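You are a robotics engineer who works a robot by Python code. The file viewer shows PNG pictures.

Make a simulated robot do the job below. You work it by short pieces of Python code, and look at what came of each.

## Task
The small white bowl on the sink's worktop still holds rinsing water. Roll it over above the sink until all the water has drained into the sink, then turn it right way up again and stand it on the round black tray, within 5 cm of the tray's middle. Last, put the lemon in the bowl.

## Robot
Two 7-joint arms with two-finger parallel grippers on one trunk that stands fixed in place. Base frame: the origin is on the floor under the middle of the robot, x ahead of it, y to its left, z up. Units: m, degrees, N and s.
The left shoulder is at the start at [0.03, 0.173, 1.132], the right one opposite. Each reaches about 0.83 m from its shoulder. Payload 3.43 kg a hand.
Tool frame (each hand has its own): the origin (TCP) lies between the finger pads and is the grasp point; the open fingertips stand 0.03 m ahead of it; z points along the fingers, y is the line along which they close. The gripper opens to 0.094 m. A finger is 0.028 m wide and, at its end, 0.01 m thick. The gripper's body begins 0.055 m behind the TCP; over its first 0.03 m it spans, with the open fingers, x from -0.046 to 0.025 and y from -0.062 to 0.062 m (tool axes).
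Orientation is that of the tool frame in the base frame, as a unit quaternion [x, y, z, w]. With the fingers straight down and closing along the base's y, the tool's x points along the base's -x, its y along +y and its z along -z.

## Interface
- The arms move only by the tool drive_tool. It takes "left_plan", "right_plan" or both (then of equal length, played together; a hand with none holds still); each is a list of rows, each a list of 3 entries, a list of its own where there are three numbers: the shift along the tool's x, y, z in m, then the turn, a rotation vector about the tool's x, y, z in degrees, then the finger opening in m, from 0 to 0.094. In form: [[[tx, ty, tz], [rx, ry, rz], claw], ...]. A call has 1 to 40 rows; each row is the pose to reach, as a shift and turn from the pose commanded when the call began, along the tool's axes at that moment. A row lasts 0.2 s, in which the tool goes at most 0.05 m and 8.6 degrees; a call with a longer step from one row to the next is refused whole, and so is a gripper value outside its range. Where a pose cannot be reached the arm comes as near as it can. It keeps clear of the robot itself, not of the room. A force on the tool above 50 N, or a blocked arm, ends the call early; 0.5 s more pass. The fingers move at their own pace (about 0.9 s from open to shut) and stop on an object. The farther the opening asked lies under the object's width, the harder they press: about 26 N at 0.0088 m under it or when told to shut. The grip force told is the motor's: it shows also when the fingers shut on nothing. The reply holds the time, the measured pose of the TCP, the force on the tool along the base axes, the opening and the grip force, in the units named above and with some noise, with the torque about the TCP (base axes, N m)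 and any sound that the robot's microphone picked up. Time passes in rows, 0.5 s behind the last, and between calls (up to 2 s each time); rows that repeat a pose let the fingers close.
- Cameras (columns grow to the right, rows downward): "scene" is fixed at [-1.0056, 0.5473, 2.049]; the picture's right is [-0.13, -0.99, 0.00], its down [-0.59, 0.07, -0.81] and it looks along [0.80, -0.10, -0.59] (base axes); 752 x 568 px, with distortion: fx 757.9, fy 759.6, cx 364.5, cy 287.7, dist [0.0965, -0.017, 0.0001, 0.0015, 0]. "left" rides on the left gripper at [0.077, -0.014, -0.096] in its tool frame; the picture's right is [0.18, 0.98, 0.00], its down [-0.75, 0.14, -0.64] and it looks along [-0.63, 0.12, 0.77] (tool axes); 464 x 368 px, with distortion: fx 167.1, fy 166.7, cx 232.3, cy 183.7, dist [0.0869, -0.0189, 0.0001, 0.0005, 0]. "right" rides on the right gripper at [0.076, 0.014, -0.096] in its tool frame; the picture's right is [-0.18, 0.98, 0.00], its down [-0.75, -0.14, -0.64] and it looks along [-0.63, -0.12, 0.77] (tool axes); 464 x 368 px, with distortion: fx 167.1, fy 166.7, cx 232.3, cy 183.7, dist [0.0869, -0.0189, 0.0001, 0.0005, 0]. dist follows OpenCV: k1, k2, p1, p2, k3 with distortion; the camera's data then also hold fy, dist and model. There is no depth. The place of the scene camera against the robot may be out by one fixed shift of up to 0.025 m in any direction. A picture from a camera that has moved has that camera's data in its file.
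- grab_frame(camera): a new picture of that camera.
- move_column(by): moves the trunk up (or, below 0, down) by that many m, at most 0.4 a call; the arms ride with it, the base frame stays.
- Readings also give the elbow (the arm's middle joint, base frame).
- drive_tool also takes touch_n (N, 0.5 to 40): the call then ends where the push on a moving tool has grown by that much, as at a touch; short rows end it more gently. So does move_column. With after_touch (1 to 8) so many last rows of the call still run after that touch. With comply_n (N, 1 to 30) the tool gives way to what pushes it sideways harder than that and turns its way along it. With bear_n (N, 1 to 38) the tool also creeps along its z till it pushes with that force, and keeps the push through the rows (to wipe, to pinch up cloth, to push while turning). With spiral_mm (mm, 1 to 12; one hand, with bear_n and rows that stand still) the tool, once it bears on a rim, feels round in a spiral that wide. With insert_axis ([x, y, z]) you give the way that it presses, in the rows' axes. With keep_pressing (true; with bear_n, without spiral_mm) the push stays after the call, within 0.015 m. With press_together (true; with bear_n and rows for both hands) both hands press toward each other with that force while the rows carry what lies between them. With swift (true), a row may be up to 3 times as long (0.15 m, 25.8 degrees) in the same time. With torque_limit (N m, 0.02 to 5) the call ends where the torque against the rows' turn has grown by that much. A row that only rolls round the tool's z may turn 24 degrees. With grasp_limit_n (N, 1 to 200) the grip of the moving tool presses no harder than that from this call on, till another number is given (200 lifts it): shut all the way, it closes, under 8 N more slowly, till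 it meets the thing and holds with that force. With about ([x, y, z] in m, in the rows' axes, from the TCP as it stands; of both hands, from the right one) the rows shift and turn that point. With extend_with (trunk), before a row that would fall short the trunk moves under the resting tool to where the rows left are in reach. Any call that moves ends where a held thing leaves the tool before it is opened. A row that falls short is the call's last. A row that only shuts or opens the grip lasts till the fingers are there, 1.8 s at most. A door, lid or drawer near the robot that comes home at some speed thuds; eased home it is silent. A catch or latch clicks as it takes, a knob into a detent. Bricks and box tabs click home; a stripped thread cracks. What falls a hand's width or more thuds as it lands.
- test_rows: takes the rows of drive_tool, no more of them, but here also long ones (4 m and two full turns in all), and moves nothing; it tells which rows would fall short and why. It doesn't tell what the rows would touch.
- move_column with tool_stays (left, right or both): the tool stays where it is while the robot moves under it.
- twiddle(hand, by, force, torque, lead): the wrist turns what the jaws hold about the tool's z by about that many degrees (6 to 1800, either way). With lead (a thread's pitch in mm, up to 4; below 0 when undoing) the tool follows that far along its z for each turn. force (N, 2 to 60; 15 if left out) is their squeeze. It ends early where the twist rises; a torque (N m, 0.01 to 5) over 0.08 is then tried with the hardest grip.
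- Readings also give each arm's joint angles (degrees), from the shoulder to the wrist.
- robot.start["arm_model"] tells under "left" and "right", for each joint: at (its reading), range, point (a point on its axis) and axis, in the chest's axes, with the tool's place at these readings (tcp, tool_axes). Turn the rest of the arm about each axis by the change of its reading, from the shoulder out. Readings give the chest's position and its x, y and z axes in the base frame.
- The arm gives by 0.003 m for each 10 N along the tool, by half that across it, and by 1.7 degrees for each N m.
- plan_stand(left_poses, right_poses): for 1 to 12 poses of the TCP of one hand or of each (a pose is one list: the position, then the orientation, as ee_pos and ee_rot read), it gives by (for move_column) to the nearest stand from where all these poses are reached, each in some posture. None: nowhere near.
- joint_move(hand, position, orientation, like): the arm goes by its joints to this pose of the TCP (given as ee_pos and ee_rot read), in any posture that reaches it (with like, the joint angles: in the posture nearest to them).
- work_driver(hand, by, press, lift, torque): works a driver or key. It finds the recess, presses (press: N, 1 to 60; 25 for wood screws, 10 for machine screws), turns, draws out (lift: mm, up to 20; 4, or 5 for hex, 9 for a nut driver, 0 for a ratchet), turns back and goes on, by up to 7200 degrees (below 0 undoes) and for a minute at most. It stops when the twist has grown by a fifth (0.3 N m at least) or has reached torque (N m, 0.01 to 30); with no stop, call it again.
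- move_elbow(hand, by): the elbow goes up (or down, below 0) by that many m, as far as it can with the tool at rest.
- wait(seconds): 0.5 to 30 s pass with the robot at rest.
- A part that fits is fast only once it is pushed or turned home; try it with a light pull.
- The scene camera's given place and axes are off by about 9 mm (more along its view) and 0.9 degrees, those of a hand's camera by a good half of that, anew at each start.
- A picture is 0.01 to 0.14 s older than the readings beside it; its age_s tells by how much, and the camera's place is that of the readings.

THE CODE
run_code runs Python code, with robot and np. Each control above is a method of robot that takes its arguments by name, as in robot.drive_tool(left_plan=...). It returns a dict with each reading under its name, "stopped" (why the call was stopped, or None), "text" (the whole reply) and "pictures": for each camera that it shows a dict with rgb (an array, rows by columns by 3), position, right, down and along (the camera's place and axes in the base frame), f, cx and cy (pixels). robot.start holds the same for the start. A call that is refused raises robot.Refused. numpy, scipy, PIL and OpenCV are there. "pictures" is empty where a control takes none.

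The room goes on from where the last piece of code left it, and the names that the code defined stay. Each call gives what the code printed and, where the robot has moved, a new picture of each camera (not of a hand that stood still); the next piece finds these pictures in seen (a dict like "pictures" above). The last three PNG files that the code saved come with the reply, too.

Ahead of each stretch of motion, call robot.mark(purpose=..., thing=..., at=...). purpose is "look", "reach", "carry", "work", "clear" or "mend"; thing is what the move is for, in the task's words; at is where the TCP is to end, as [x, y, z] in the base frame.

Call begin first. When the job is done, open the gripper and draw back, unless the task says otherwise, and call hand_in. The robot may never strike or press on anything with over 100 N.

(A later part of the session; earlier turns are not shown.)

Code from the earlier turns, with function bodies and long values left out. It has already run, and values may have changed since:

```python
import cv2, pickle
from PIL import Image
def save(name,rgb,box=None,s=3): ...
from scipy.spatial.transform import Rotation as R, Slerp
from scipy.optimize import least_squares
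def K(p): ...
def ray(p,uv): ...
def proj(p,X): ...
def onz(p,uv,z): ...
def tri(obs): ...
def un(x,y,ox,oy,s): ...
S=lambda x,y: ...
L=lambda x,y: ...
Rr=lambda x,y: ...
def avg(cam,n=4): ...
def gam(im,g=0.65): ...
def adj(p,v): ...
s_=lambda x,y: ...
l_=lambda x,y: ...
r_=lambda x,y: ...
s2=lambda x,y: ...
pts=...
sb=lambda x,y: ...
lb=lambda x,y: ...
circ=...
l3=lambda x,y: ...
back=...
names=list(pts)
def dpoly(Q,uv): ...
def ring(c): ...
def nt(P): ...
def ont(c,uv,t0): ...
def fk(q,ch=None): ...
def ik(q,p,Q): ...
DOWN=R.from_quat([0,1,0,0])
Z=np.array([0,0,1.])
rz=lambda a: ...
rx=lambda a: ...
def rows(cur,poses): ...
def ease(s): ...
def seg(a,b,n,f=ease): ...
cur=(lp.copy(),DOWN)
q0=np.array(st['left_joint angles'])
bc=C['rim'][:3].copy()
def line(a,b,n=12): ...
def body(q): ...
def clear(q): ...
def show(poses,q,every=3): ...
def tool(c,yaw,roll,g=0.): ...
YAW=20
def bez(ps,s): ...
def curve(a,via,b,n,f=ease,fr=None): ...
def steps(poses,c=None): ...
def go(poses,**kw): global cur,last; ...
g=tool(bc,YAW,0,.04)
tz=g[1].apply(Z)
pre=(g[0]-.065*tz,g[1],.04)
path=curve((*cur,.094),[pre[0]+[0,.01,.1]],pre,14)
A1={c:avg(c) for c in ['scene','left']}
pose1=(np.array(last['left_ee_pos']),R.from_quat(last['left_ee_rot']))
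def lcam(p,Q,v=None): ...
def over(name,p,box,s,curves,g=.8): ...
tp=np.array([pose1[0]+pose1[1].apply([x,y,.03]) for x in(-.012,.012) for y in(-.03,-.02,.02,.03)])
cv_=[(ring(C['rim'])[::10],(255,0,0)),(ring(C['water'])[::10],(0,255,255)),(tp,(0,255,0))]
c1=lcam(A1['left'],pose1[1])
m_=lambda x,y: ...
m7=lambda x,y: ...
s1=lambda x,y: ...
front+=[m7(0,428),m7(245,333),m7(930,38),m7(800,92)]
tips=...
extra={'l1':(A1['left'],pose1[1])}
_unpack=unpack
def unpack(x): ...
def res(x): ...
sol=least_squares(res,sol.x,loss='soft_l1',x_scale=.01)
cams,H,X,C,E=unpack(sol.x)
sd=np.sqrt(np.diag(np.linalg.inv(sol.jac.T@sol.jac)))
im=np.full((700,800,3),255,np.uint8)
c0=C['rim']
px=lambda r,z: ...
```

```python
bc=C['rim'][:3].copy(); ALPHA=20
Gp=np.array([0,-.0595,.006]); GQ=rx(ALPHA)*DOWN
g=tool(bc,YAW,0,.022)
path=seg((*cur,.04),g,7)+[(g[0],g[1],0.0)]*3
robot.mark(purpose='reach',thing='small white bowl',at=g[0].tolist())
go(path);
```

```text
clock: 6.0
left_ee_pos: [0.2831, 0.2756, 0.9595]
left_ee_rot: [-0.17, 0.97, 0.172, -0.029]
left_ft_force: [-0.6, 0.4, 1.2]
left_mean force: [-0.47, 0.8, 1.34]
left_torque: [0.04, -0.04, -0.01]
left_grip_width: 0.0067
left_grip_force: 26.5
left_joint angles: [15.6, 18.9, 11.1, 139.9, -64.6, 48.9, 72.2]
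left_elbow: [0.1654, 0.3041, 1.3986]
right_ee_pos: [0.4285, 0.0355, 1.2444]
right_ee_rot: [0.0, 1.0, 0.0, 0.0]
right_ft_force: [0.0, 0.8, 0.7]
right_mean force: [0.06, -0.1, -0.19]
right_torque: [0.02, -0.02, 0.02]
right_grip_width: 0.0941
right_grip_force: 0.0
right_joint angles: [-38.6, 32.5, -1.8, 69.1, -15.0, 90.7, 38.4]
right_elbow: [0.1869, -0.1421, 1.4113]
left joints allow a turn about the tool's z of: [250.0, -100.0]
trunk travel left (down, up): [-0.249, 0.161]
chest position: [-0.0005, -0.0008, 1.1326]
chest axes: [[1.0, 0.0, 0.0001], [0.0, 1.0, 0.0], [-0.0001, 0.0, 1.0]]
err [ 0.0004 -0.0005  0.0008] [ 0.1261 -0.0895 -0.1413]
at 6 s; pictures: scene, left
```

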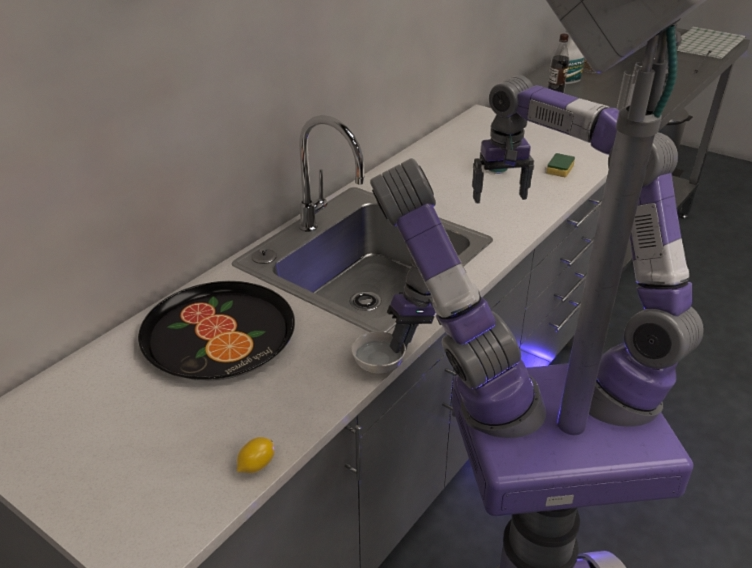

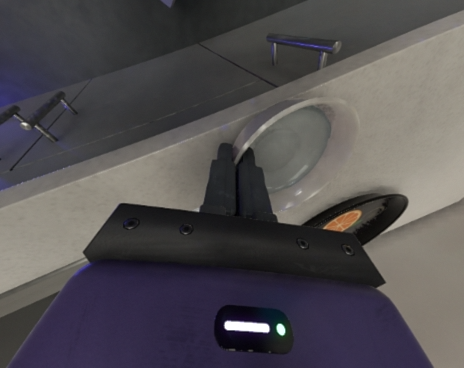

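```python
def mpose(): return (np.array(last['left_ee_pos']),R.from_quat(last['left_ee_rot']))
A2={c:avg(c) for c in ['scene','left']}; pose2=mpose()
cv_=[(ring(C['rim'])[::10],(255,0,0)),(ring(C['water'])[::10],(0,255,255))]
c2=lcam(A2['left'],pose2[1])
over('a.png',c2,(200,75,375,225),7,cv_)
over('b.png',adj(A2['scene'],sol.x[:6]),(335,285,445,390),10,cv_)
cs=np.array([.572,.285,.99])
carry=[tool(bez([bc,bc+[0,0,.07],bc+[.02,.02,.08],[.47,.39,1.0],cs],ease(s)),YAW,0) for s in np.arange(1,21)/20]
print(steps(carry))
roll=[tool([*cs[:2],np.interp(a,[0,90,155],[.99,1.0,1.14])],YAW,a) for a in np.linspace(10,155,15)]
show(carry+roll,np.array(last['left_joint angles']),3)
print(robot.test_rows(left_plan=rows(cur,carry+roll))['text'])
```

```text
(np.float64(0.03403741239826056), np.float64(0.0))
0 [0.283 0.276 0.961] [ 16.  18.  11. 140. -64.  49.  71.] 0.0 elb [0.16 0.3  1.4 ] wr [0.31 0.21 1.15] tap/rh/top [0.362 0.123 0.079]
3 [0.285 0.277 0.984] [ 16.  14.  13. 139. -59.  51.  66.] 0.0 elb [0.14 0.3  1.41] wr [0.31 0.21 1.18] tap/rh/top [0.361 0.116 0.103]
6 [0.303 0.284 1.011] [ 16.  12.  14. 134. -54.  56.  59.] 0.0 elb [0.13 0.3  1.41] wr [0.33 0.22 1.2 ] tap/rh/top [0.345 0.105 0.129]
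9 [0.361 0.295 1.02 ] [ 16.  19.  14. 121. -52.  61.  53.] 0.0 elb [0.16 0.3  1.4 ] wr [0.39 0.23 1.21] tap/rh/top [0.288 0.081 0.139]
12 [0.457 0.293 1.013] [ 14.  33.  14.  98. -51.  68.  48.] 0.0 elb [0.23 0.3  1.36] wr [0.48 0.23 1.21] tap/rh/top [0.197 0.075 0.131]
15 [0.545 0.264 1.001] [  8.  49.  14.  72. -51.  78.  43.] 0.0 elb [0.3  0.26 1.3 ] wr [0.57 0.2  1.19] tap/rh/top [0.126 0.09  0.12 ]
18 [0.589 0.232 0.996] [  4.  60.  14.  53. -50.  85.  39.] 0.0 elb [0.33 0.23 1.25] wr [0.61 0.17 1.19] tap/rh/top [0.095 0.068 0.115]
21 [0.59  0.235 1.019] [ 14.  52.  24.  61. -40.  74.  34.] 0.0 elb [0.3  0.28 1.28] wr [0.59 0.24 1.22] tap/rh/top [0.097 0.124 0.162]
24 [0.583 0.255 1.046] [ 36.  48.  40.  68. -19.  64.  16.] 0.0 elb [0.25 0.37 1.27] wr [0.55 0.35 1.22] tap/rh/top [0.093 0.164 0.148]
27 [0.573 0.283 1.059] [55. 58. 56. 67. -1. 66. -2.] 0.0 elb [0.22 0.43 1.21] wr [0.51 0.45 1.15] tap/rh/top [0.104 0.223 0.116]
30 [0.562 0.313 1.103] [ 63.  70.  69.  61.  14.  75. -11.] 0.0 elb [0.2  0.45 1.13] wr [0.49 0.5  1.09] tap/rh/top [0.143 0.27  0.121]
33 [0.554 0.334 1.147] [ 63.  83.  80.  59.  28.  80. -15.] 0.0 elb [0.2  0.44 1.07] wr [0.5  0.49 1.03] tap/rh/top [0.128 0.286 0.067]
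34 [0.553 0.338 1.16 ] [ 63.  88.  84.  60.  32.  81. -16.] 0.0 elb [0.21 0.43 1.05] wr [0.5  0.47 1.01] tap/rh/top [0.121 0.272 0.053]
min [0.093 0.066 0.053]
every row is in reach
at 7 s; pictures: scene, a.png, b.png
```

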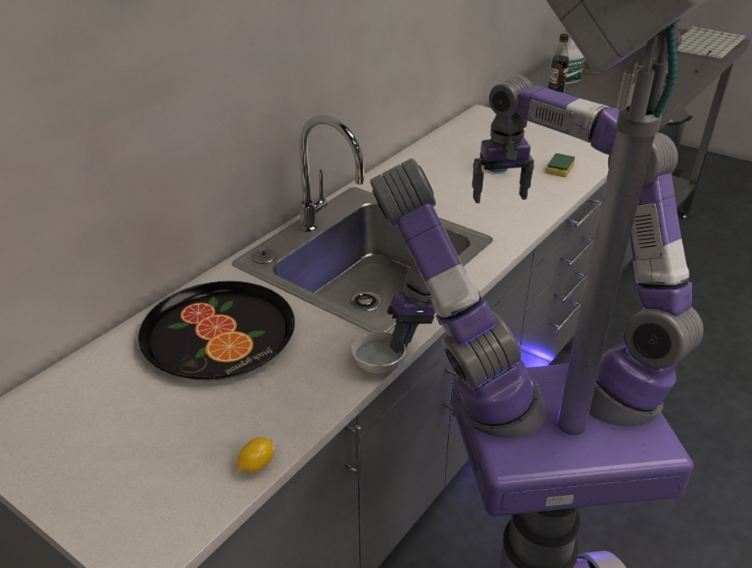

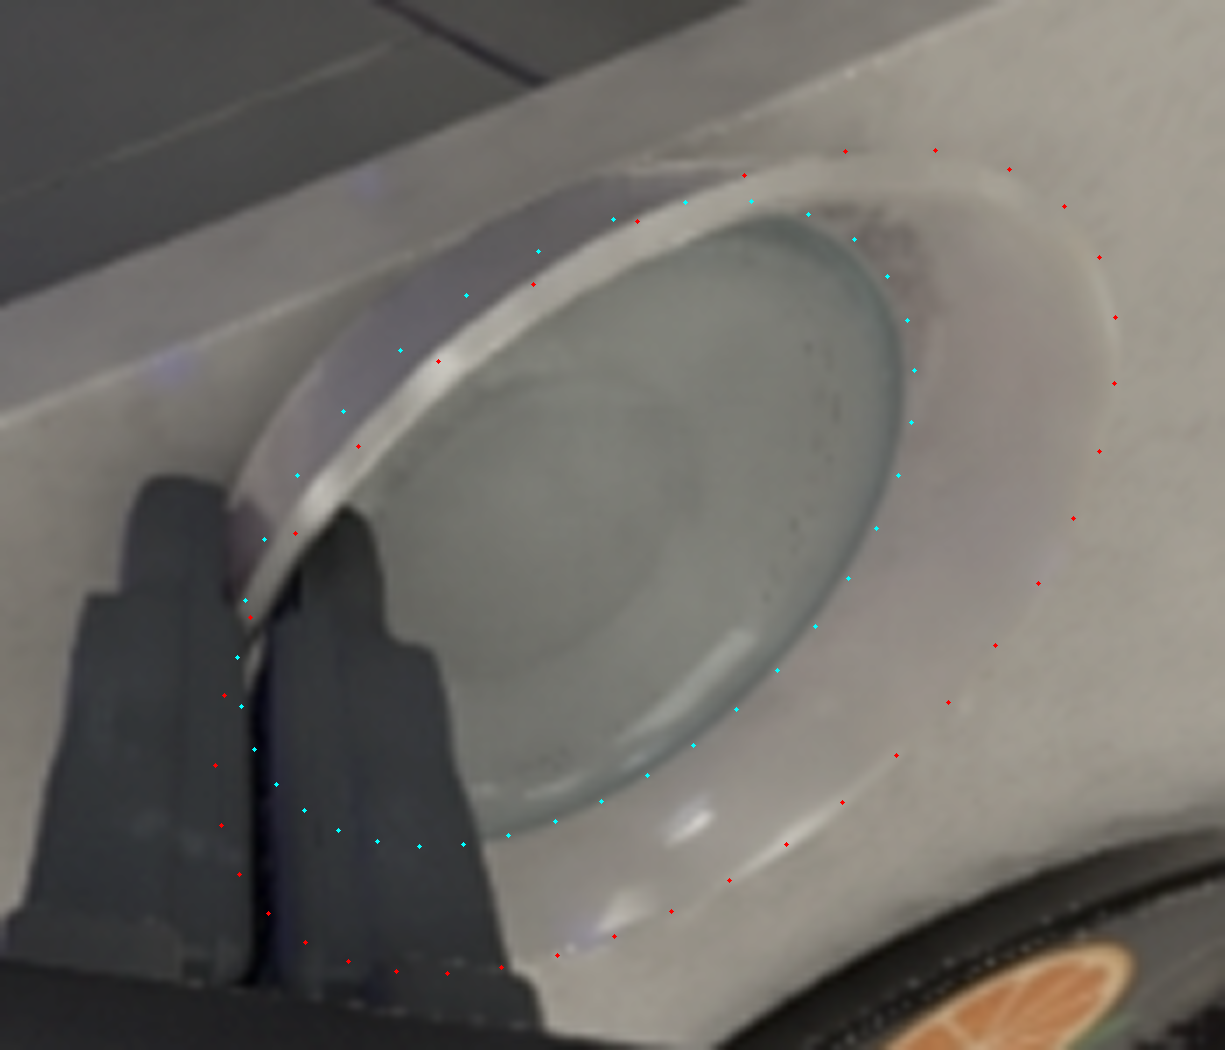

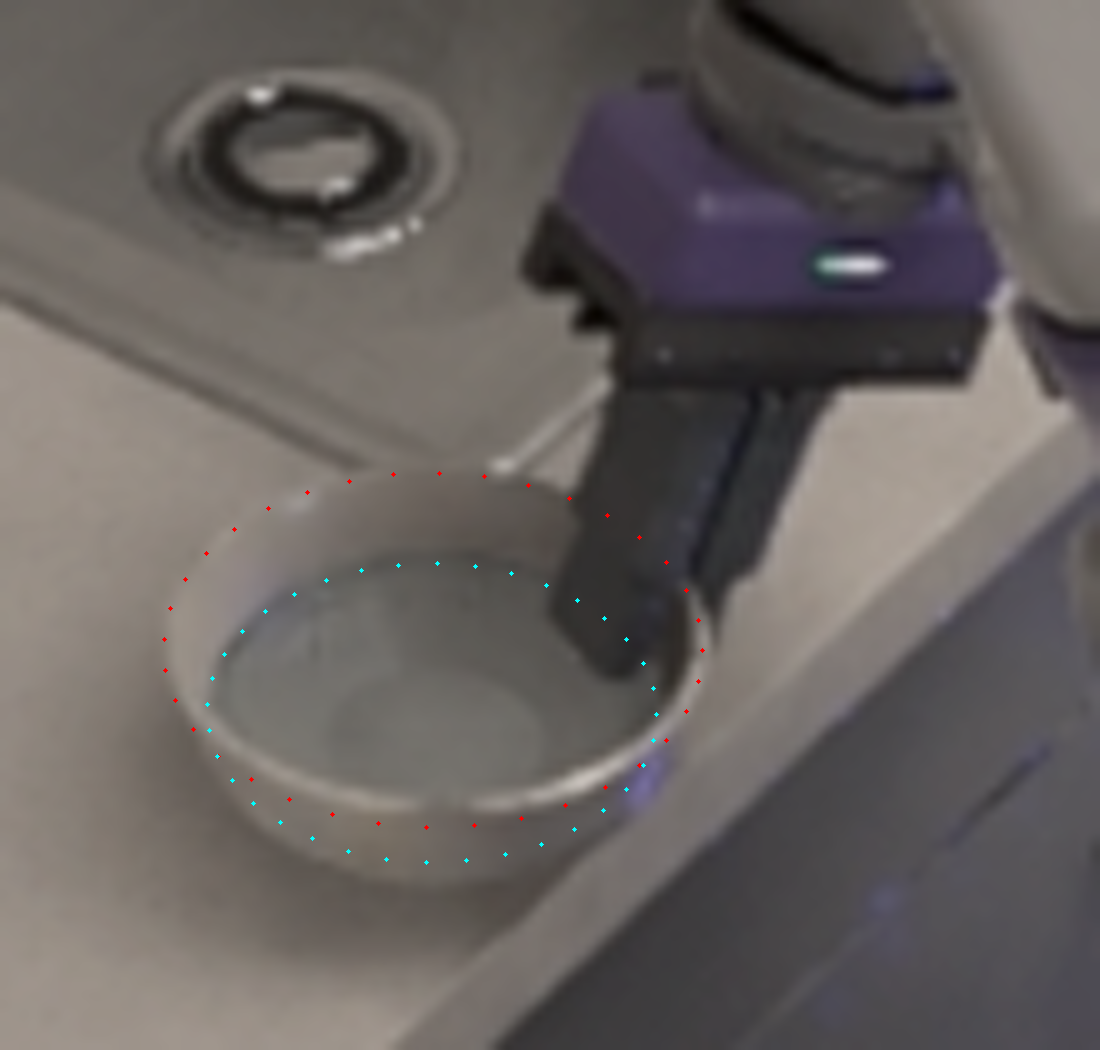

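```python
robot.mark(purpose='carry',thing='small white bowl',at=carry[-1][0].tolist())
go(carry);
```

```text
clock: 11.5
left_ee_pos: [0.5931, 0.2293, 0.9964]
left_ee_rot: [-0.171, 0.97, 0.17, -0.029]
left_ft_force: [0.5, 0.0, -2.6]
left_torque: [-0.16, -0.07, 0.03]
left_grip_width: 0.0067
left_grip_force: 25.2
left_joint angles: [2.8, 61.1, 13.5, 51.6, -49.8, 84.9, 38.7]
left_elbow: [0.3317, 0.22, 1.2464]
right_ee_pos: [0.4289, 0.0355, 1.2443]
right_ee_rot: [0.0, 1.0, 0.0, 0.0]
right_ft_force: [0.6, 0.3, 0.5]
right_torque: [-0.03, 0.0, -0.01]
right_grip_width: 0.0941
right_grip_force: 0.1
right_joint angles: [-38.5, 32.4, -1.8, 69.3, -15.0, 90.6, 38.4]
right_elbow: [0.1862, -0.1433, 1.4136]
left joints allow a turn about the tool's z of: [210.0, -140.0]
trunk travel left (down, up): [-0.249, 0.161]
chest position: [-0.0001, 0.0007, 1.1319]
chest axes: [[1.0, 0.0, -0.0002], [0.0, 1.0, -0.0001], [0.0002, 0.0001, 1.0]]
err [0.0007 0.0002 0.0004] [-0.0927 -0.1484 -0.0233]
at 12 s; pictures: scene, left
```

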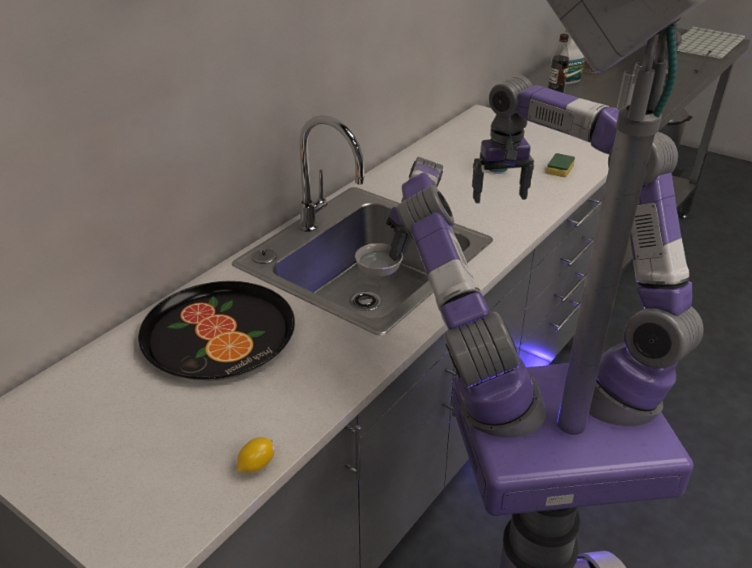

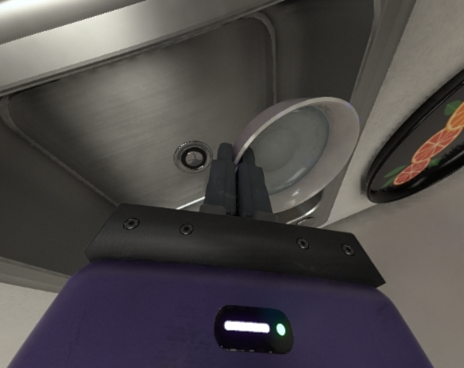

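```python
from scipy.interpolate import PchipInterpolator as PC
zr=PC([0,20,90,110,150,155],[.99,.99,1.0,1.03,1.135,1.147])
ang=PC([-1,0,4,24,28,36,39,40],[0,0,14,85,104,147,152,152])
roll=[tool([*cs[:2],float(zr(a))],YAW,float(a)) for a in ang(np.arange(1,41))]
print(steps(roll)); show(roll,np.array(last['left_joint angles']),8)
t=robot.test_rows(left_plan=rows(cur,roll))['text']; print(t)
if 'every row is in reach' in t:
    robot.mark(purpose='work',thing='small white bowl',at=roll[-1][0].tolist())
    go(roll)
```

```text
(np.float64(0.013894165072013494), np.float64(6.348328226226819))
0 [0.592 0.229 0.998] [  4.  60.  14.  52. -49.  84.  38.] 0.0 elb [0.33 0.23 1.25] wr [0.61 0.17 1.19] tap/rh/top [0.093 0.069 0.118]
8 [0.588 0.24  1.026] [ 21.  49.  28.  64. -33.  69.  28.] 0.0 elb [0.28 0.31 1.28] wr [0.57 0.28 1.23] tap/rh/top [0.102 0.135 0.156]
16 [0.581 0.26  1.046] [ 41.  49.  43.  68. -15.  63.  12.] 0.0 elb [0.24 0.38 1.26] wr [0.54 0.38 1.21] tap/rh/top [0.093 0.18  0.139]
24 [0.57  0.29  1.059] [57. 61. 59. 65.  2. 67. -6.] 0.0 elb [0.21 0.44 1.19] wr [0.5  0.47 1.13] tap/rh/top [0.112 0.235 0.108]
32 [0.556 0.328 1.13 ] [ 64.  79.  76.  59.  23.  80. -14.] 0.0 elb [0.2  0.44 1.09] wr [0.49 0.5  1.05] tap/rh/top [0.134 0.293 0.08 ]
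39 [0.553 0.337 1.163] [ 63.  86.  83.  60.  31.  80. -16.] 0.0 elb [0.21 0.43 1.06] wr [0.5  0.48 1.03] tap/rh/top [0.123 0.273 0.063]
min [0.093 0.069 0.063]
every row is in reach
clock: 19.8
left_ee_pos: [0.5539, 0.3357, 1.1638]
left_ee_rot: [0.069, -0.401, 0.899, -0.16]
left_ft_force: [-0.2, 0.6, -0.9]
left_torque: [0.07, 0.03, -0.03]
left_grip_width: 0.0063
left_grip_force: 26.0
left_joint angles: [63.2, 86.0, 83.8, 60.2, 30.5, 79.7, -15.6]
left_elbow: [0.2071, 0.4362, 1.0584]
right_ee_pos: [0.4287, 0.0355, 1.2443]
right_ee_rot: [0.0, 1.0, 0.0, 0.0]
right_ft_force: [0.7, 0.4, -0.2]
right_torque: [-0.01, 0.01, 0.02]
right_grip_width: 0.0941
right_grip_force: 0.0
right_joint angles: [-38.5, 32.5, -1.8, 69.2, -15.0, 90.6, 38.4]
right_elbow: [0.1862, -0.1433, 1.4136]
left joints allow a turn about the tool's z of: [190.0, -200.0]
trunk travel left (down, up): [-0.249, 0.161]
chest position: [-0.0002, 0.0006, 1.1316]
chest axes: [[1.0, 0.0, -0.0001], [0.0, 1.0, 0.0], [0.0001, 0.0, 1.0]]
err [ 0.0008 -0.0013  0.0013] [ 0.1169 -0.2172  0.0745]
at 20 s; pictures: scene, left
```

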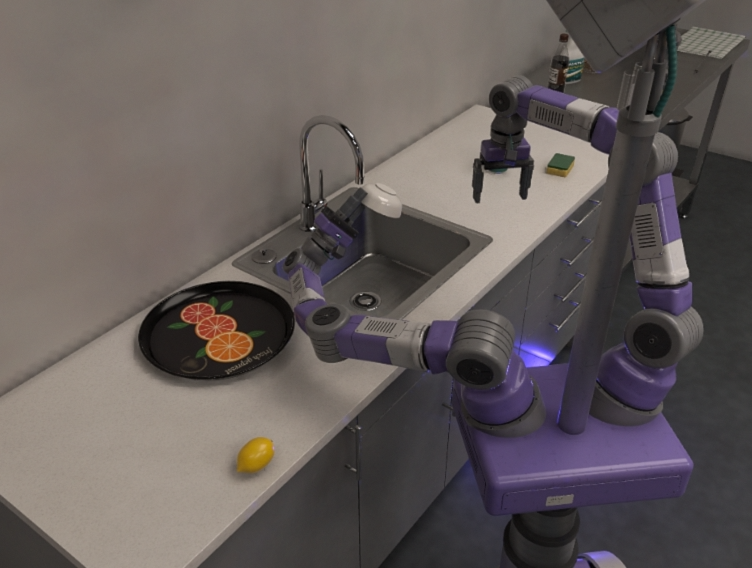

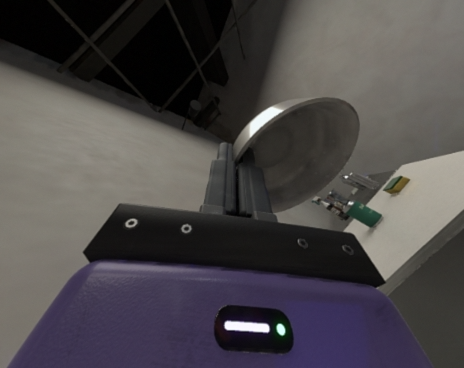

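```python
save('a.png',gam(seen['left']['rgb']),(200,75,375,225),6)
save('b.png',gam(seen['scene']['rgb'],.8),(220,160,510,380),4)
tc=np.array([*C['tray'][:2],bc[2]+.005])
N=33
a_=PC([-1,0,3,19,25,26,N],[152,152,138,20,2,2,2])
z_=PC([-1,0,12,22,N,N+1],[zr(152),zr(152),1.08,1.045,tc[2]+.018,tc[2]+.018])
backp=[]
for i in range(1,N+1):
    s=ease(np.clip((i-14)/(N-14),0,1))
    xy=cs[:2]+(tc[:2]-cs[:2])*s
    backp.append(tool([*xy,float(z_(i))],YAW+(5-YAW)*s,float(a_(i))))
print(steps(backp)); show(backp,np.array(last['left_joint angles']),4)
print(robot.test_rows(left_plan=rows(cur,backp))['text'])
```

```text
(np.float64(0.03481382088872641), np.float64(8.724852903210733))
0 [0.553 0.336 1.164] [ 63.  85.  83.  60.  30.  80. -15.] 0.0 elb [0.21 0.44 1.06] wr [0.5  0.48 1.03] tap/rh/top [0.125 0.274 0.07 ]
4 [0.559 0.322 1.167] [64. 71. 76. 61. 20. 76. -9.] 0.0 elb [0.2  0.45 1.13] wr [0.49 0.51 1.11] tap/rh/top [0.138 0.275 0.145]
8 [0.569 0.294 1.155] [57. 55. 64. 62.  6. 73.  1.] 0.0 elb [0.21 0.43 1.22] wr [0.5  0.48 1.21] tap/rh/top [0.124 0.23  0.198]
12 [0.581 0.261 1.13 ] [ 39.  45.  48.  61. -14.  73.  16.] 0.0 elb [0.24 0.37 1.29] wr [0.54 0.38 1.29] tap/rh/top [0.098 0.167 0.221]
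16 [0.578 0.266 1.098] [ 23.  45.  33.  58. -34.  80.  26.] 0.0 elb [0.27 0.32 1.3 ] wr [0.57 0.3  1.3 ] tap/rh/top [0.102 0.131 0.23 ]
20 [0.542 0.354 1.067] [ 25.  42.  26.  66. -46.  80.  22.] 0.0 elb [0.25 0.33 1.31] wr [0.55 0.33 1.27] tap/rh/top [0.107 0.181 0.201]
24 [0.491 0.475 1.033] [ 35.  38.  22.  73. -54.  71.  12.] 0.0 elb [0.22 0.36 1.31] wr [0.5  0.41 1.23] tap/rh/top [0.178 0.244 0.155]
28 [0.447 0.583 1.   ] [ 48.  40.  21.  69. -53.  63.  -5.] 0.0 elb [0.2  0.4  1.29] wr [0.45 0.52 1.2 ] tap/rh/top [0.276 0.285 0.122]
32 [0.429 0.628 0.984] [ 52.  43.  22.  63. -53.  61. -13.] 0.0 elb [0.19 0.42 1.27] wr [0.43 0.57 1.18] tap/rh/top [0.321 0.297 0.105]
min [0.098 0.131 0.07 ]
every row is in reach
at 20 s; pictures: scene, a.png, b.png
```

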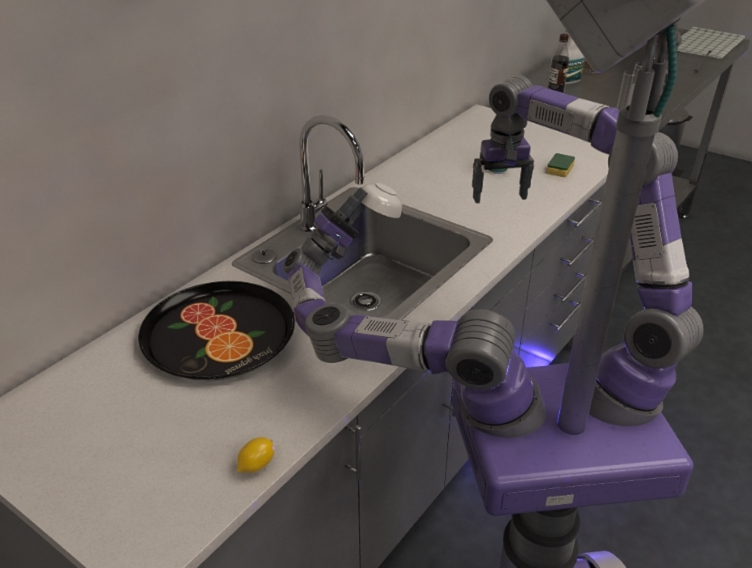

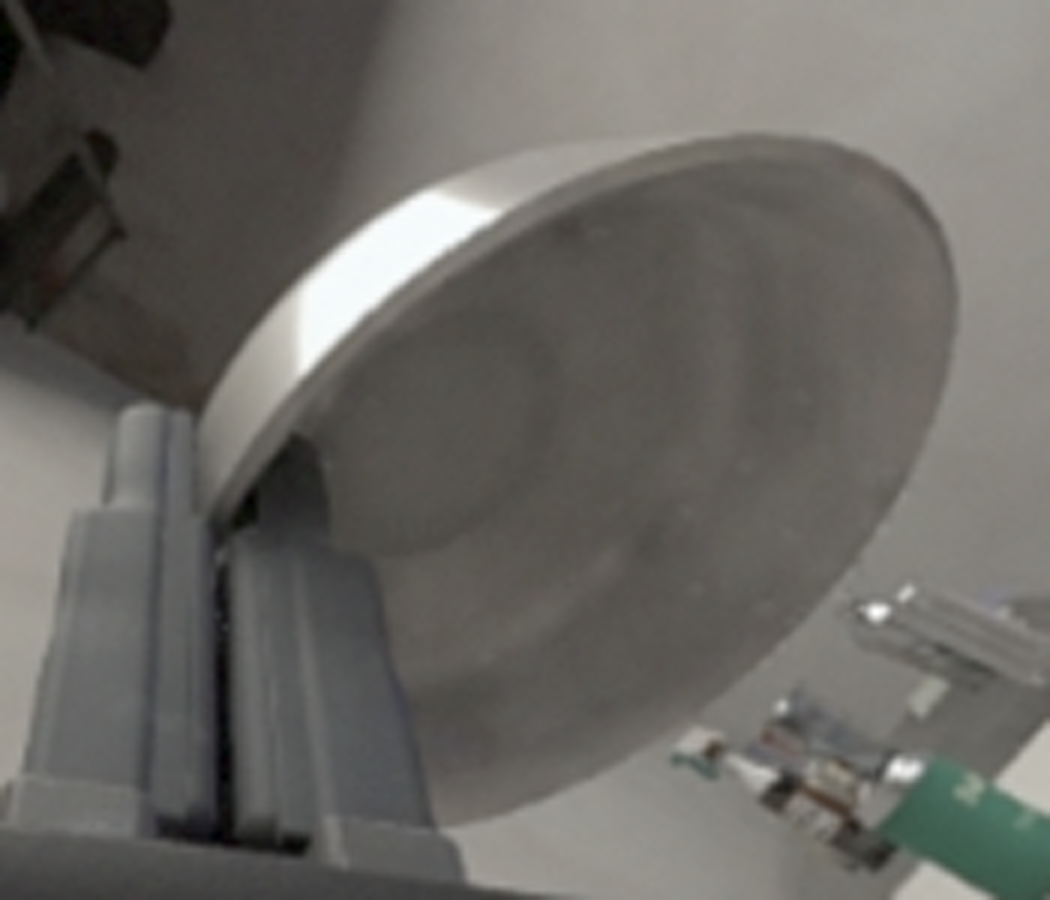

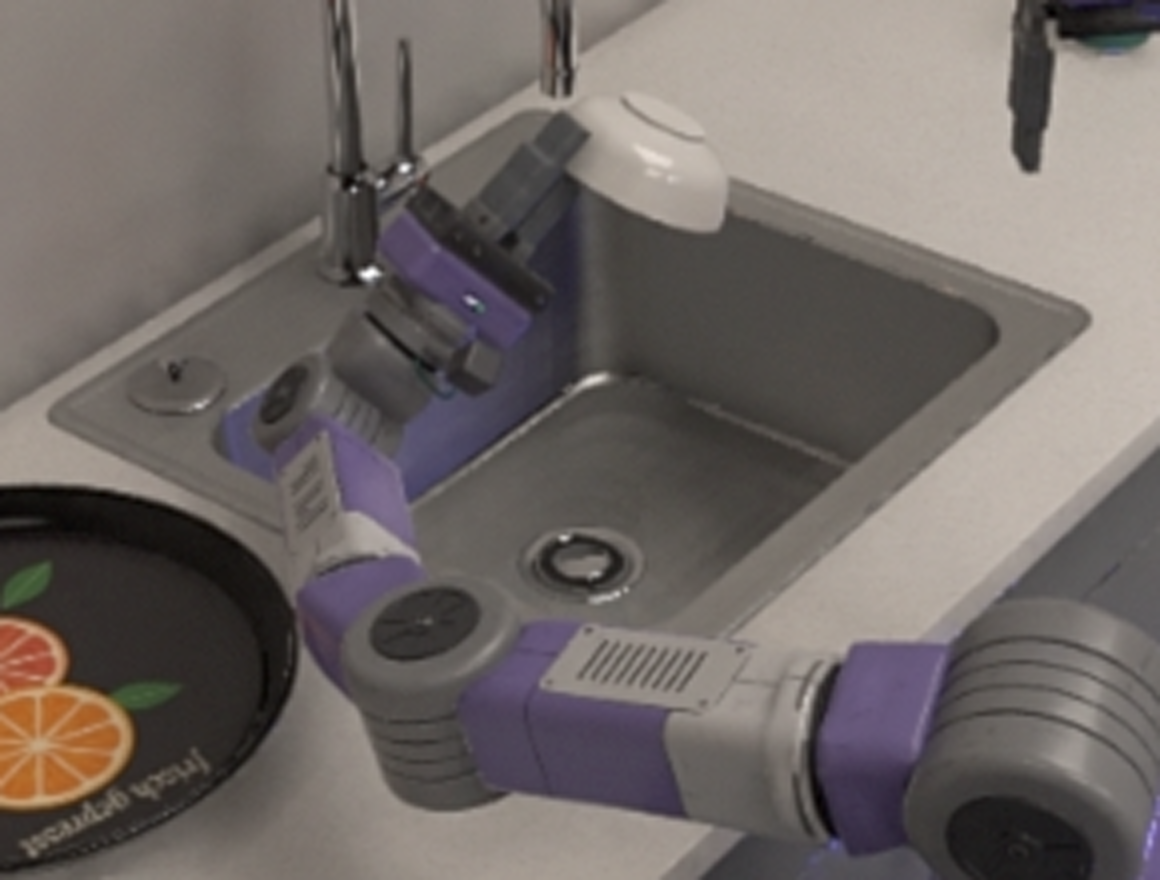

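```python
pose3=mpose(); c3=lcam(seen['left'],pose3[1])
obs=[un(*a,200,75,6) for a in [(760,132),(860,152),(935,215),(959,300),(940,420),(885,530),(780,655),(660,745),(540,803),(450,827),(650,150),(500,213),(400,283),(300,383),(245,455)]]
def held(v,pose):
    B=pose[1]*GQ.inv(); c=pose[0]-B.apply(Gp)
    return c+B.apply(v[:3]+R.from_rotvec([v[3],v[4],0]).apply(ring([0,0,0,C['rim'][3]])))
def rr(v):
    Q=proj(c3,held(v,pose3)); return [dpoly(Q,uv) for uv in obs]+list(v[:3]/.005)+list(v[3:]/.1)
hv=least_squares(rr,np.zeros(5),x_scale=.01); print(hv.x[:3],np.degrees(hv.x[3:]),hv.fun.round(1))
N=34
a_=PC([-1,0,3,20,26,27,N],[152,152,138,20,2,2,2])
z_=PC([-1,0,12,23,N,N+1],[zr(152),zr(152),1.08,1.045,tc[2]+.018,tc[2]+.018])
backp=[]
for i in range(1,N+1):
    s=ease(np.clip((i-16)/(N-16),0,1))
    xy=cs[:2]+(tc[:2]-cs[:2])*s
    backp.append(tool([*xy,float(z_(i))],YAW+(5-YAW)*s,float(a_(i))))
print(steps(backp))
robot.mark(purpose='carry',thing='small white bowl',at=tool(tc,5,2)[0].tolist())
go(backp);
```

```text
[ 0.0001 -0.0002 -0.0017] [ 1.9267 -0.4364] [ 0.2  0.   0.1 -0.2 -0.1  0.1  0.3  0.1 -0.1 -0.2 -0.2 -0.  -0.1 -0.2  0.3  0.  -0.  -0.3  0.3 -0.1]
(np.float64(0.03668778628057647), np.float64(8.122795772419623))
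clock: 26.9
left_ee_pos: [0.4297, 0.6277, 0.9834]
left_ee_rot: [-0.046, 0.986, 0.157, -0.007]
left_ft_force: [0.1, 0.0, -1.8]
left_torque: [-0.13, -0.02, 0.0]
left_grip_width: 0.0064
left_grip_force: 25.6
left_joint angles: [51.8, 42.5, 20.8, 63.7, -52.0, 60.8, -12.7]
left_elbow: [0.1907, 0.4161, 1.2734]
right_ee_pos: [0.4286, 0.0356, 1.2444]
right_ee_rot: [0.0, 1.0, 0.0, 0.0]
right_ft_force: [-1.7, 0.1, 0.1]
right_torque: [0.0, -0.02, -0.02]
right_grip_width: 0.0941
right_grip_force: 0.0
right_joint angles: [-38.6, 32.5, -1.8, 69.1, -14.9, 90.8, 38.4]
right_elbow: [0.1878, -0.1434, 1.4154]
left joints allow a turn about the tool's z of: [160.0, -230.0]
trunk travel left (down, up): [-0.249, 0.161]
chest position: [0.0003, -0.0004, 1.1308]
chest axes: [[1.0, 0.0, 0.0], [0.0, 1.0, -0.0002], [0.0, 0.0002, 1.0]]
err [ 0.0011 -0.0007 -0.0004] [ 0.0956 -0.0282  0.3364]
at 27 s; pictures: scene, left
```

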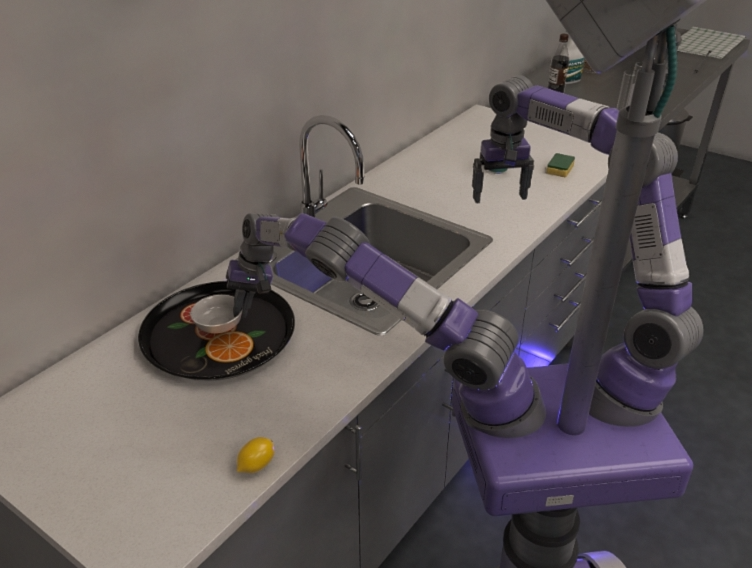

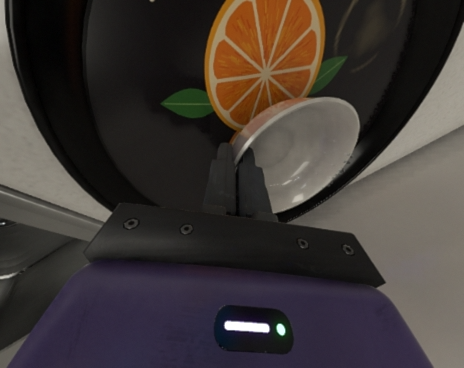

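```python
path=[(cur[0]-[0,0,d],cur[1],0.) for d in [.004,.008,.011,.013,.015,.0165,.018,.0195,.021,.0225,.024,.0255,.027]]
go(path,touch_n=2.5);
```

```text
clock: 29.4
left_ee_pos: [0.4295, 0.6278, 0.9658]
left_ee_rot: [-0.042, 0.987, 0.158, -0.006]
left_ft_force: [0.3, -1.4, -0.7]
left_torque: [-0.03, -0.01, 0.01]
left_grip_width: 0.0063
left_grip_force: 26.2
left_joint angles: [52.1, 43.8, 20.0, 64.5, -52.7, 58.3, -12.0]
left_elbow: [0.1887, 0.4188, 1.2674]
right_ee_pos: [0.4286, 0.0354, 1.2444]
right_ee_rot: [0.0, 1.0, 0.0, 0.0]
right_ft_force: [0.4, 0.0, 0.1]
right_torque: [0.02, 0.0, 0.0]
right_grip_width: 0.0941
right_grip_force: 0.0
right_joint angles: [-38.6, 32.5, -1.8, 69.1, -15.0, 90.8, 38.4]
right_elbow: [0.1878, -0.1434, 1.4154]
left joints allow a turn about the tool's z of: [160.0, -230.0]
trunk travel left (down, up): [-0.249, 0.161]
chest position: [0.0003, -0.0006, 1.1308]
chest axes: [[1.0, 0.0, 0.0], [0.0, 1.0, 0.0], [0.0, 0.0, 1.0]]
stopped in row 10 (left hand): the force on the tool changed by as much as was asked; the commanded pose now lies on the row's line, as far along as the tool got
err [ 0.0009 -0.0006  0.009 ] [ 0.1925 -0.0654 -0.1397]
at 29 s; pictures: scene, left
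```

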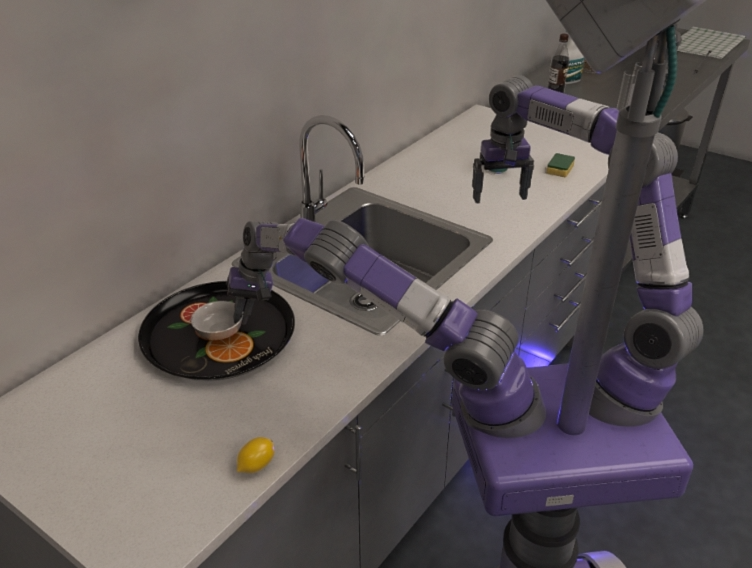

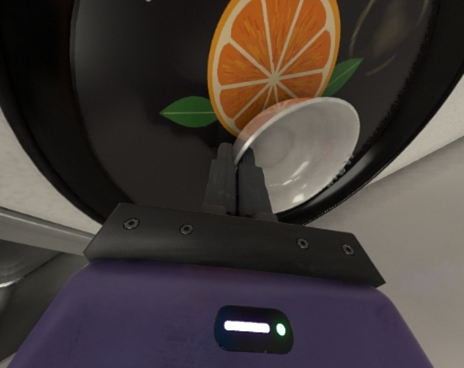

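```python
sl_=lambda x,y:un(x,y,220,420,12)
lem_obs=[(cams['scene'],sl_(*a)) for a in [(490,200),(400,222),(310,290),(235,375),(203,480),(300,632),(400,632),(500,585),(590,500),(650,400),(640,300),(580,222)]]
def ell_res(v,obs):
    c=v[:3]; Rm=rz(v[3]).as_matrix(); S_=np.diag(1/np.array([v[4],v[5],v[5]]))@Rm.T; r=[]
    for p,uv in obs:
        o,d=ray(p,uv); o=S_@(o-c); d=S_@d; d/=np.linalg.norm(d); r.append((np.linalg.norm(np.cross(o,d))-1)*v[5]/.001)
    return r+[(v[2]-v[5]-H)/.001]
lf=least_squares(ell_res,[.012,.606,.934,-45,.037,.026],args=(lem_obs,),x_scale=[.01,.01,.01,10,.01,.01]); print(lf.x,lf.fun.round(1))
lc=lf.x[:3]; LY=lf.x[3]
tz=cur[1].apply(Z)
rel=[(cur[0],cur[1],.03)]
out=(cur[0]-.045*tz,cur[1],.03)
LQ=rz(LY)*DOWN
prel=(lc+[0,0,.095],LQ,.085)
n=22
mv=curve(rel[0],[cur[0]-.11*tz,cur[0]-.11*tz+[-.03,0,.02],prel[0]+[.03,0,.07]],prel,n,fr=lambda s:ease(np.clip((s-.22)/.73,0,1)))
print(steps(rel+mv)); show(mv,np.array(last['left_joint angles']),2)
print(robot.test_rows(left_plan=rows(cur,mv+[(lc+[0,0,.012],LQ,.085)]))['text'])
```

```text
[  0.0123   0.607    0.9365 -45.5805   0.0413   0.0283] [ 0.3  0.5 -0.7  0.2 -0.1  0.1  0.1 -0.3 -0.3  1.  -0.6 -0.3  0. ]
(np.float64(0.04557351732801152), np.float64(4.9731986702396656))
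0 [0.43  0.627 0.968] [ 52.  44.  20.  64. -53.  59. -12.] 0.0 elb [0.19 0.42 1.27] wr [0.43 0.56 1.16] tap/rh/top [0.32  0.297 0.089]
2 [0.429 0.621 0.986] [ 51.  42.  21.  65. -52.  60. -12.] 0.0 elb [0.19 0.42 1.28] wr [0.43 0.56 1.18] tap/rh/top [0.316 0.295 0.107]
4 [0.425 0.613 1.013] [ 51.  38.  21.  68. -51.  62. -12.] 0.0 elb [0.18 0.41 1.29] wr [0.43 0.55 1.21] tap/rh/top [0.314 0.292 0.134]
6 [0.408 0.606 1.04 ] [ 54.  32.  23.  72. -49.  62. -16.] 0.0 elb [0.16 0.4  1.32] wr [0.41 0.54 1.24] tap/rh/top [0.325 0.293 0.162]
8 [0.366 0.601 1.063] [ 60.  25.  26.  80. -44.  60. -25.] 0.0 elb [0.12 0.39 1.35] wr [0.37 0.55 1.26] tap/rh/top [0.362 0.298 0.187]
10 [0.297 0.6   1.077] [ 73.  15.  29.  90. -35.  56. -43.] 0.0 elb [0.08 0.37 1.38] wr [0.29 0.56 1.28] tap/rh/top [0.432 0.305 0.204]
12 [0.209 0.601 1.08 ] [ 89.   7.  30.  99. -21.  51. -71.] 0.0 elb [0.05 0.34 1.41] wr [0.2  0.57 1.28] tap/rh/top [0.522 0.306 0.212]
14 [0.121 0.604 1.074] [ 101.    3.   26.  102.   -9.   50. -101.] 0.0 elb [0.04 0.33 1.42] wr [0.12 0.58 1.28] tap/rh/top [0.606 0.307 0.21 ]
16 [0.057 0.606 1.061] [ 107.    4.   23.  102.   -3.   51. -122.] 0.0 elb [0.03 0.34 1.41] wr [0.05 0.6  1.27] tap/rh/top [0.639 0.311 0.2  ]
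18 [0.023 0.607 1.045] [ 110.    7.   21.  102.   -3.   51. -132.] 0.0 elb [0.02 0.35 1.41] wr [0.02 0.6  1.25] tap/rh/top [0.641 0.316 0.187]
20 [0.013 0.607 1.033] [ 111.    8.   21.  102.   -3.   50. -135.] 0.0 elb [0.01 0.35 1.4 ] wr [0.01 0.61 1.24] tap/rh/top [0.642 0.319 0.177]
21 [0.012 0.607 1.032] [ 111.    9.   21.  102.   -3.   50. -135.] 0.0 elb [0.01 0.36 1.4 ] wr [0.01 0.61 1.24] tap/rh/top [0.642 0.319 0.175]
min [0.314 0.292 0.089]
every row is in reach
at 29 s; pictures: scene
```

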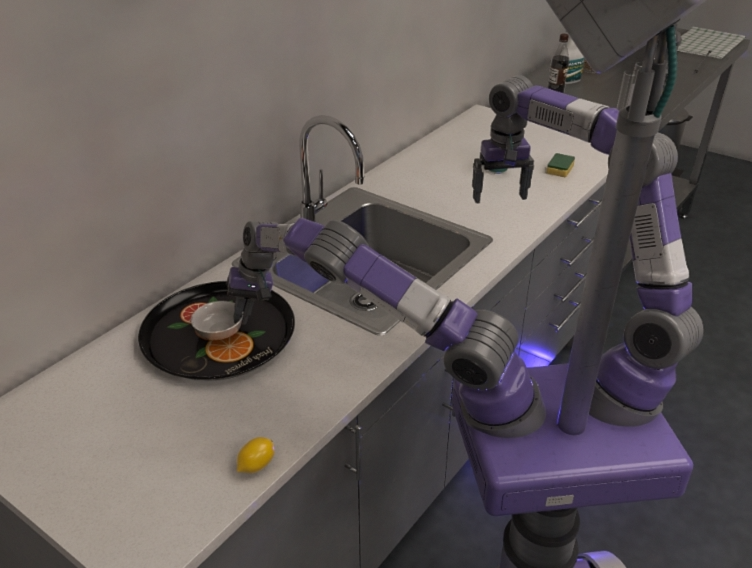

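```python
robot.mark(purpose='clear',thing='small white bowl',at=out[0].tolist())
go(rel+seg(rel[0],out,4))
if not last['stopped'] and last['left_grip_width']>.025:
    mv=curve(out,[out[0]-.06*tz+[-.02,0,0],prel[0]+[.03,0,.06]],prel,20)
    print(steps(mv))
    robot.mark(purpose='reach',thing='lemon',at=(lc+[0,0,.015]).tolist())
    go(mv)
```

```text
clock: 31.3
left_ee_pos: [0.4319, 0.6136, 1.0086]
left_ee_rot: [-0.042, 0.987, 0.158, -0.006]
left_ft_force: [-0.1, 1.1, 1.1]
left_torque: [-0.01, 0.01, 0.0]
left_grip_width: 0.0301
left_grip_force: 0.1
left_joint angles: [50.3, 39.1, 20.5, 65.9, -50.8, 62.1, -12.3]
left_elbow: [0.1842, 0.4114, 1.2901]
right_ee_pos: [0.4286, 0.0355, 1.2443]
right_ee_rot: [0.0, 1.0, 0.0, 0.0]
right_ft_force: [-0.2, -0.2, -0.2]
right_torque: [0.02, -0.04, 0.01]
right_grip_width: 0.0941
right_grip_force: 0.1
right_joint angles: [-38.6, 32.5, -1.8, 69.1, -15.0, 90.8, 38.4]
right_elbow: [0.1878, -0.1434, 1.4154]
left joints allow a turn about the tool's z of: [160.0, -230.0]
trunk travel left (down, up): [-0.249, 0.161]
chest position: [0.0003, -0.0005, 1.1308]
chest axes: [[1.0, 0.0, 0.0], [0.0, 1.0, -0.0001], [0.0, 0.0001, 1.0]]
err [ 0.0013 -0.0002  0.    ] [0. 0. 0.]
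(np.float64(0.04403422123654035), np.float64(3.993807714218175))
clock: 35.7
left_ee_pos: [0.011, 0.6056, 1.0317]
left_ee_rot: [0.386, 0.922, -0.002, 0.0]
left_ft_force: [-0.9, -0.4, 0.2]
left_torque: [0.03, -0.01, -0.01]
left_grip_width: 0.0834
left_grip_force: 0.1
left_joint angles: [110.5, 8.4, 19.9, 101.8, -3.2, 50.4, -135.2]
left_elbow: [0.0122, 0.3539, 1.3985]
right_ee_pos: [0.4285, 0.0355, 1.2444]
right_ee_rot: [0.0, 1.0, 0.0, 0.0]
right_ft_force: [0.2, 0.7, 0.2]
right_torque: [0.01, 0.02, 0.0]
right_grip_width: 0.0941
right_grip_force: 0.1
right_joint angles: [-38.6, 32.5, -1.8, 69.2, -15.0, 90.7, 38.4]
right_elbow: [0.1878, -0.1434, 1.4154]
left joints allow a turn about the tool's z of: [40.0, -310.0]
trunk travel left (down, up): [-0.249, 0.161]
chest position: [0.0002, -0.0006, 1.1312]
chest axes: [[1.0, 0.0, 0.0001], [0.0, 1.0, 0.0], [-0.0001, 0.0, 1.0]]
err [-0.0013 -0.0014  0.0002] [-0.2114  0.0888  0.1468]
at 36 s; pictures: scene, left
```

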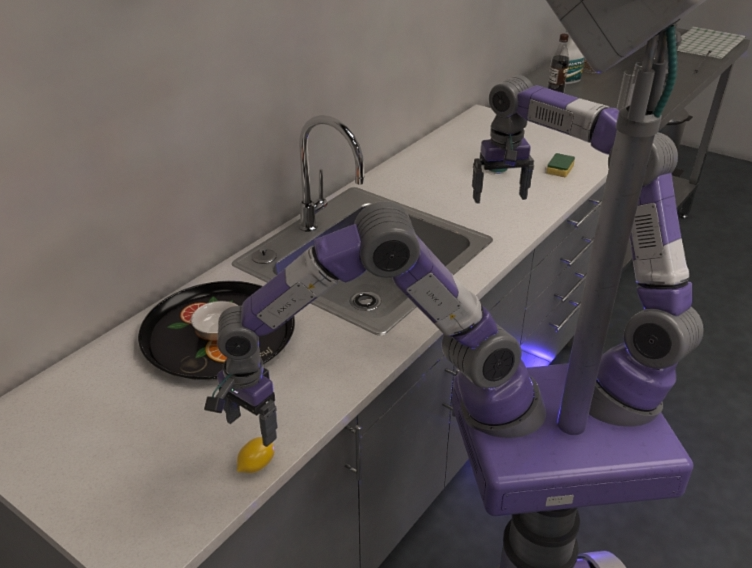

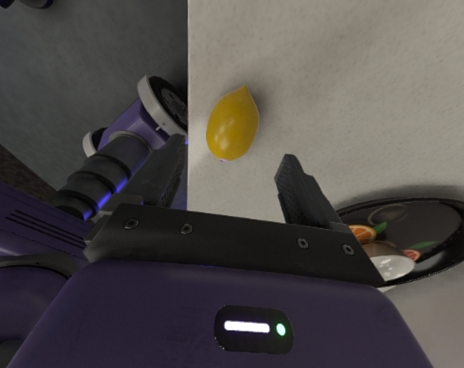

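```python
pose4=mpose(); A4=seen['left']; c4=lcam(A4,pose4[1])
im=cv2.resize(A4['rgb'][70:175,190:275],None,fx=8,fy=8,interpolation=cv2.INTER_CUBIC).astype(int)
mask=((im[...,0]-im[...,2])>60).astype(np.uint8)
cn=max(cv2.findContours(mask,cv2.RETR_EXTERNAL,cv2.CHAIN_APPROX_NONE)[0],key=len)[:,0]
top=cn[np.argmin(cn[:,1])]
o2=[(c4,un(*a,190,70,8)) for a in cn[::60] if np.linalg.norm(a-top)>90]
lf=least_squares(ell_res,lf.x,args=(lem_obs+o2,),x_scale=[.01,.01,.01,10,.01,.01]); print(lf.x,lf.fun.round(1))
lf2=least_squares(ell_res,lf.x,args=(o2,),x_scale=[.01,.01,.01,10,.01,.01]); print(lf2.x)
print('tip',tri([(c4,un(*top,190,70,8)),(cams['scene'],sl_(212,618))]))
over('a.png',c4,(170,70,310,190),8,[(lf.x[:3][None],(255,0,0))])
over('b.png',adj(seen['scene'],sol.x[:6]),(130,270,310,400),6,[(ring([*tc,.0596])[::10],(255,0,0)),(ring(C['tray'])[::10],(0,255,0))])
```

```text
[  0.0084   0.6051   0.9401 -51.4518   0.0391   0.0284] [ 1.8  1.8  0.3  1.1  1.3  1.8  0.7 -1.3 -2.4 -0.9 -1.1  0.6 -0.6 -0.7 -0.5 -0.4 -0.3  0.1  1.   1.3  1.3  0.7 -1.6 -0.4 -0.3 -0.2 -0.9 -1.3 -1.4
 -0.7 -0.6 -0.8 -0.7  3.4]
[  0.0094   0.6033   0.9368 -54.339    0.0391   0.0285]
tip (array([-0.019 ,  0.6403,  0.9319]), [0.0013, 0.0013])
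at 36 s; pictures: a.png, b.png
```

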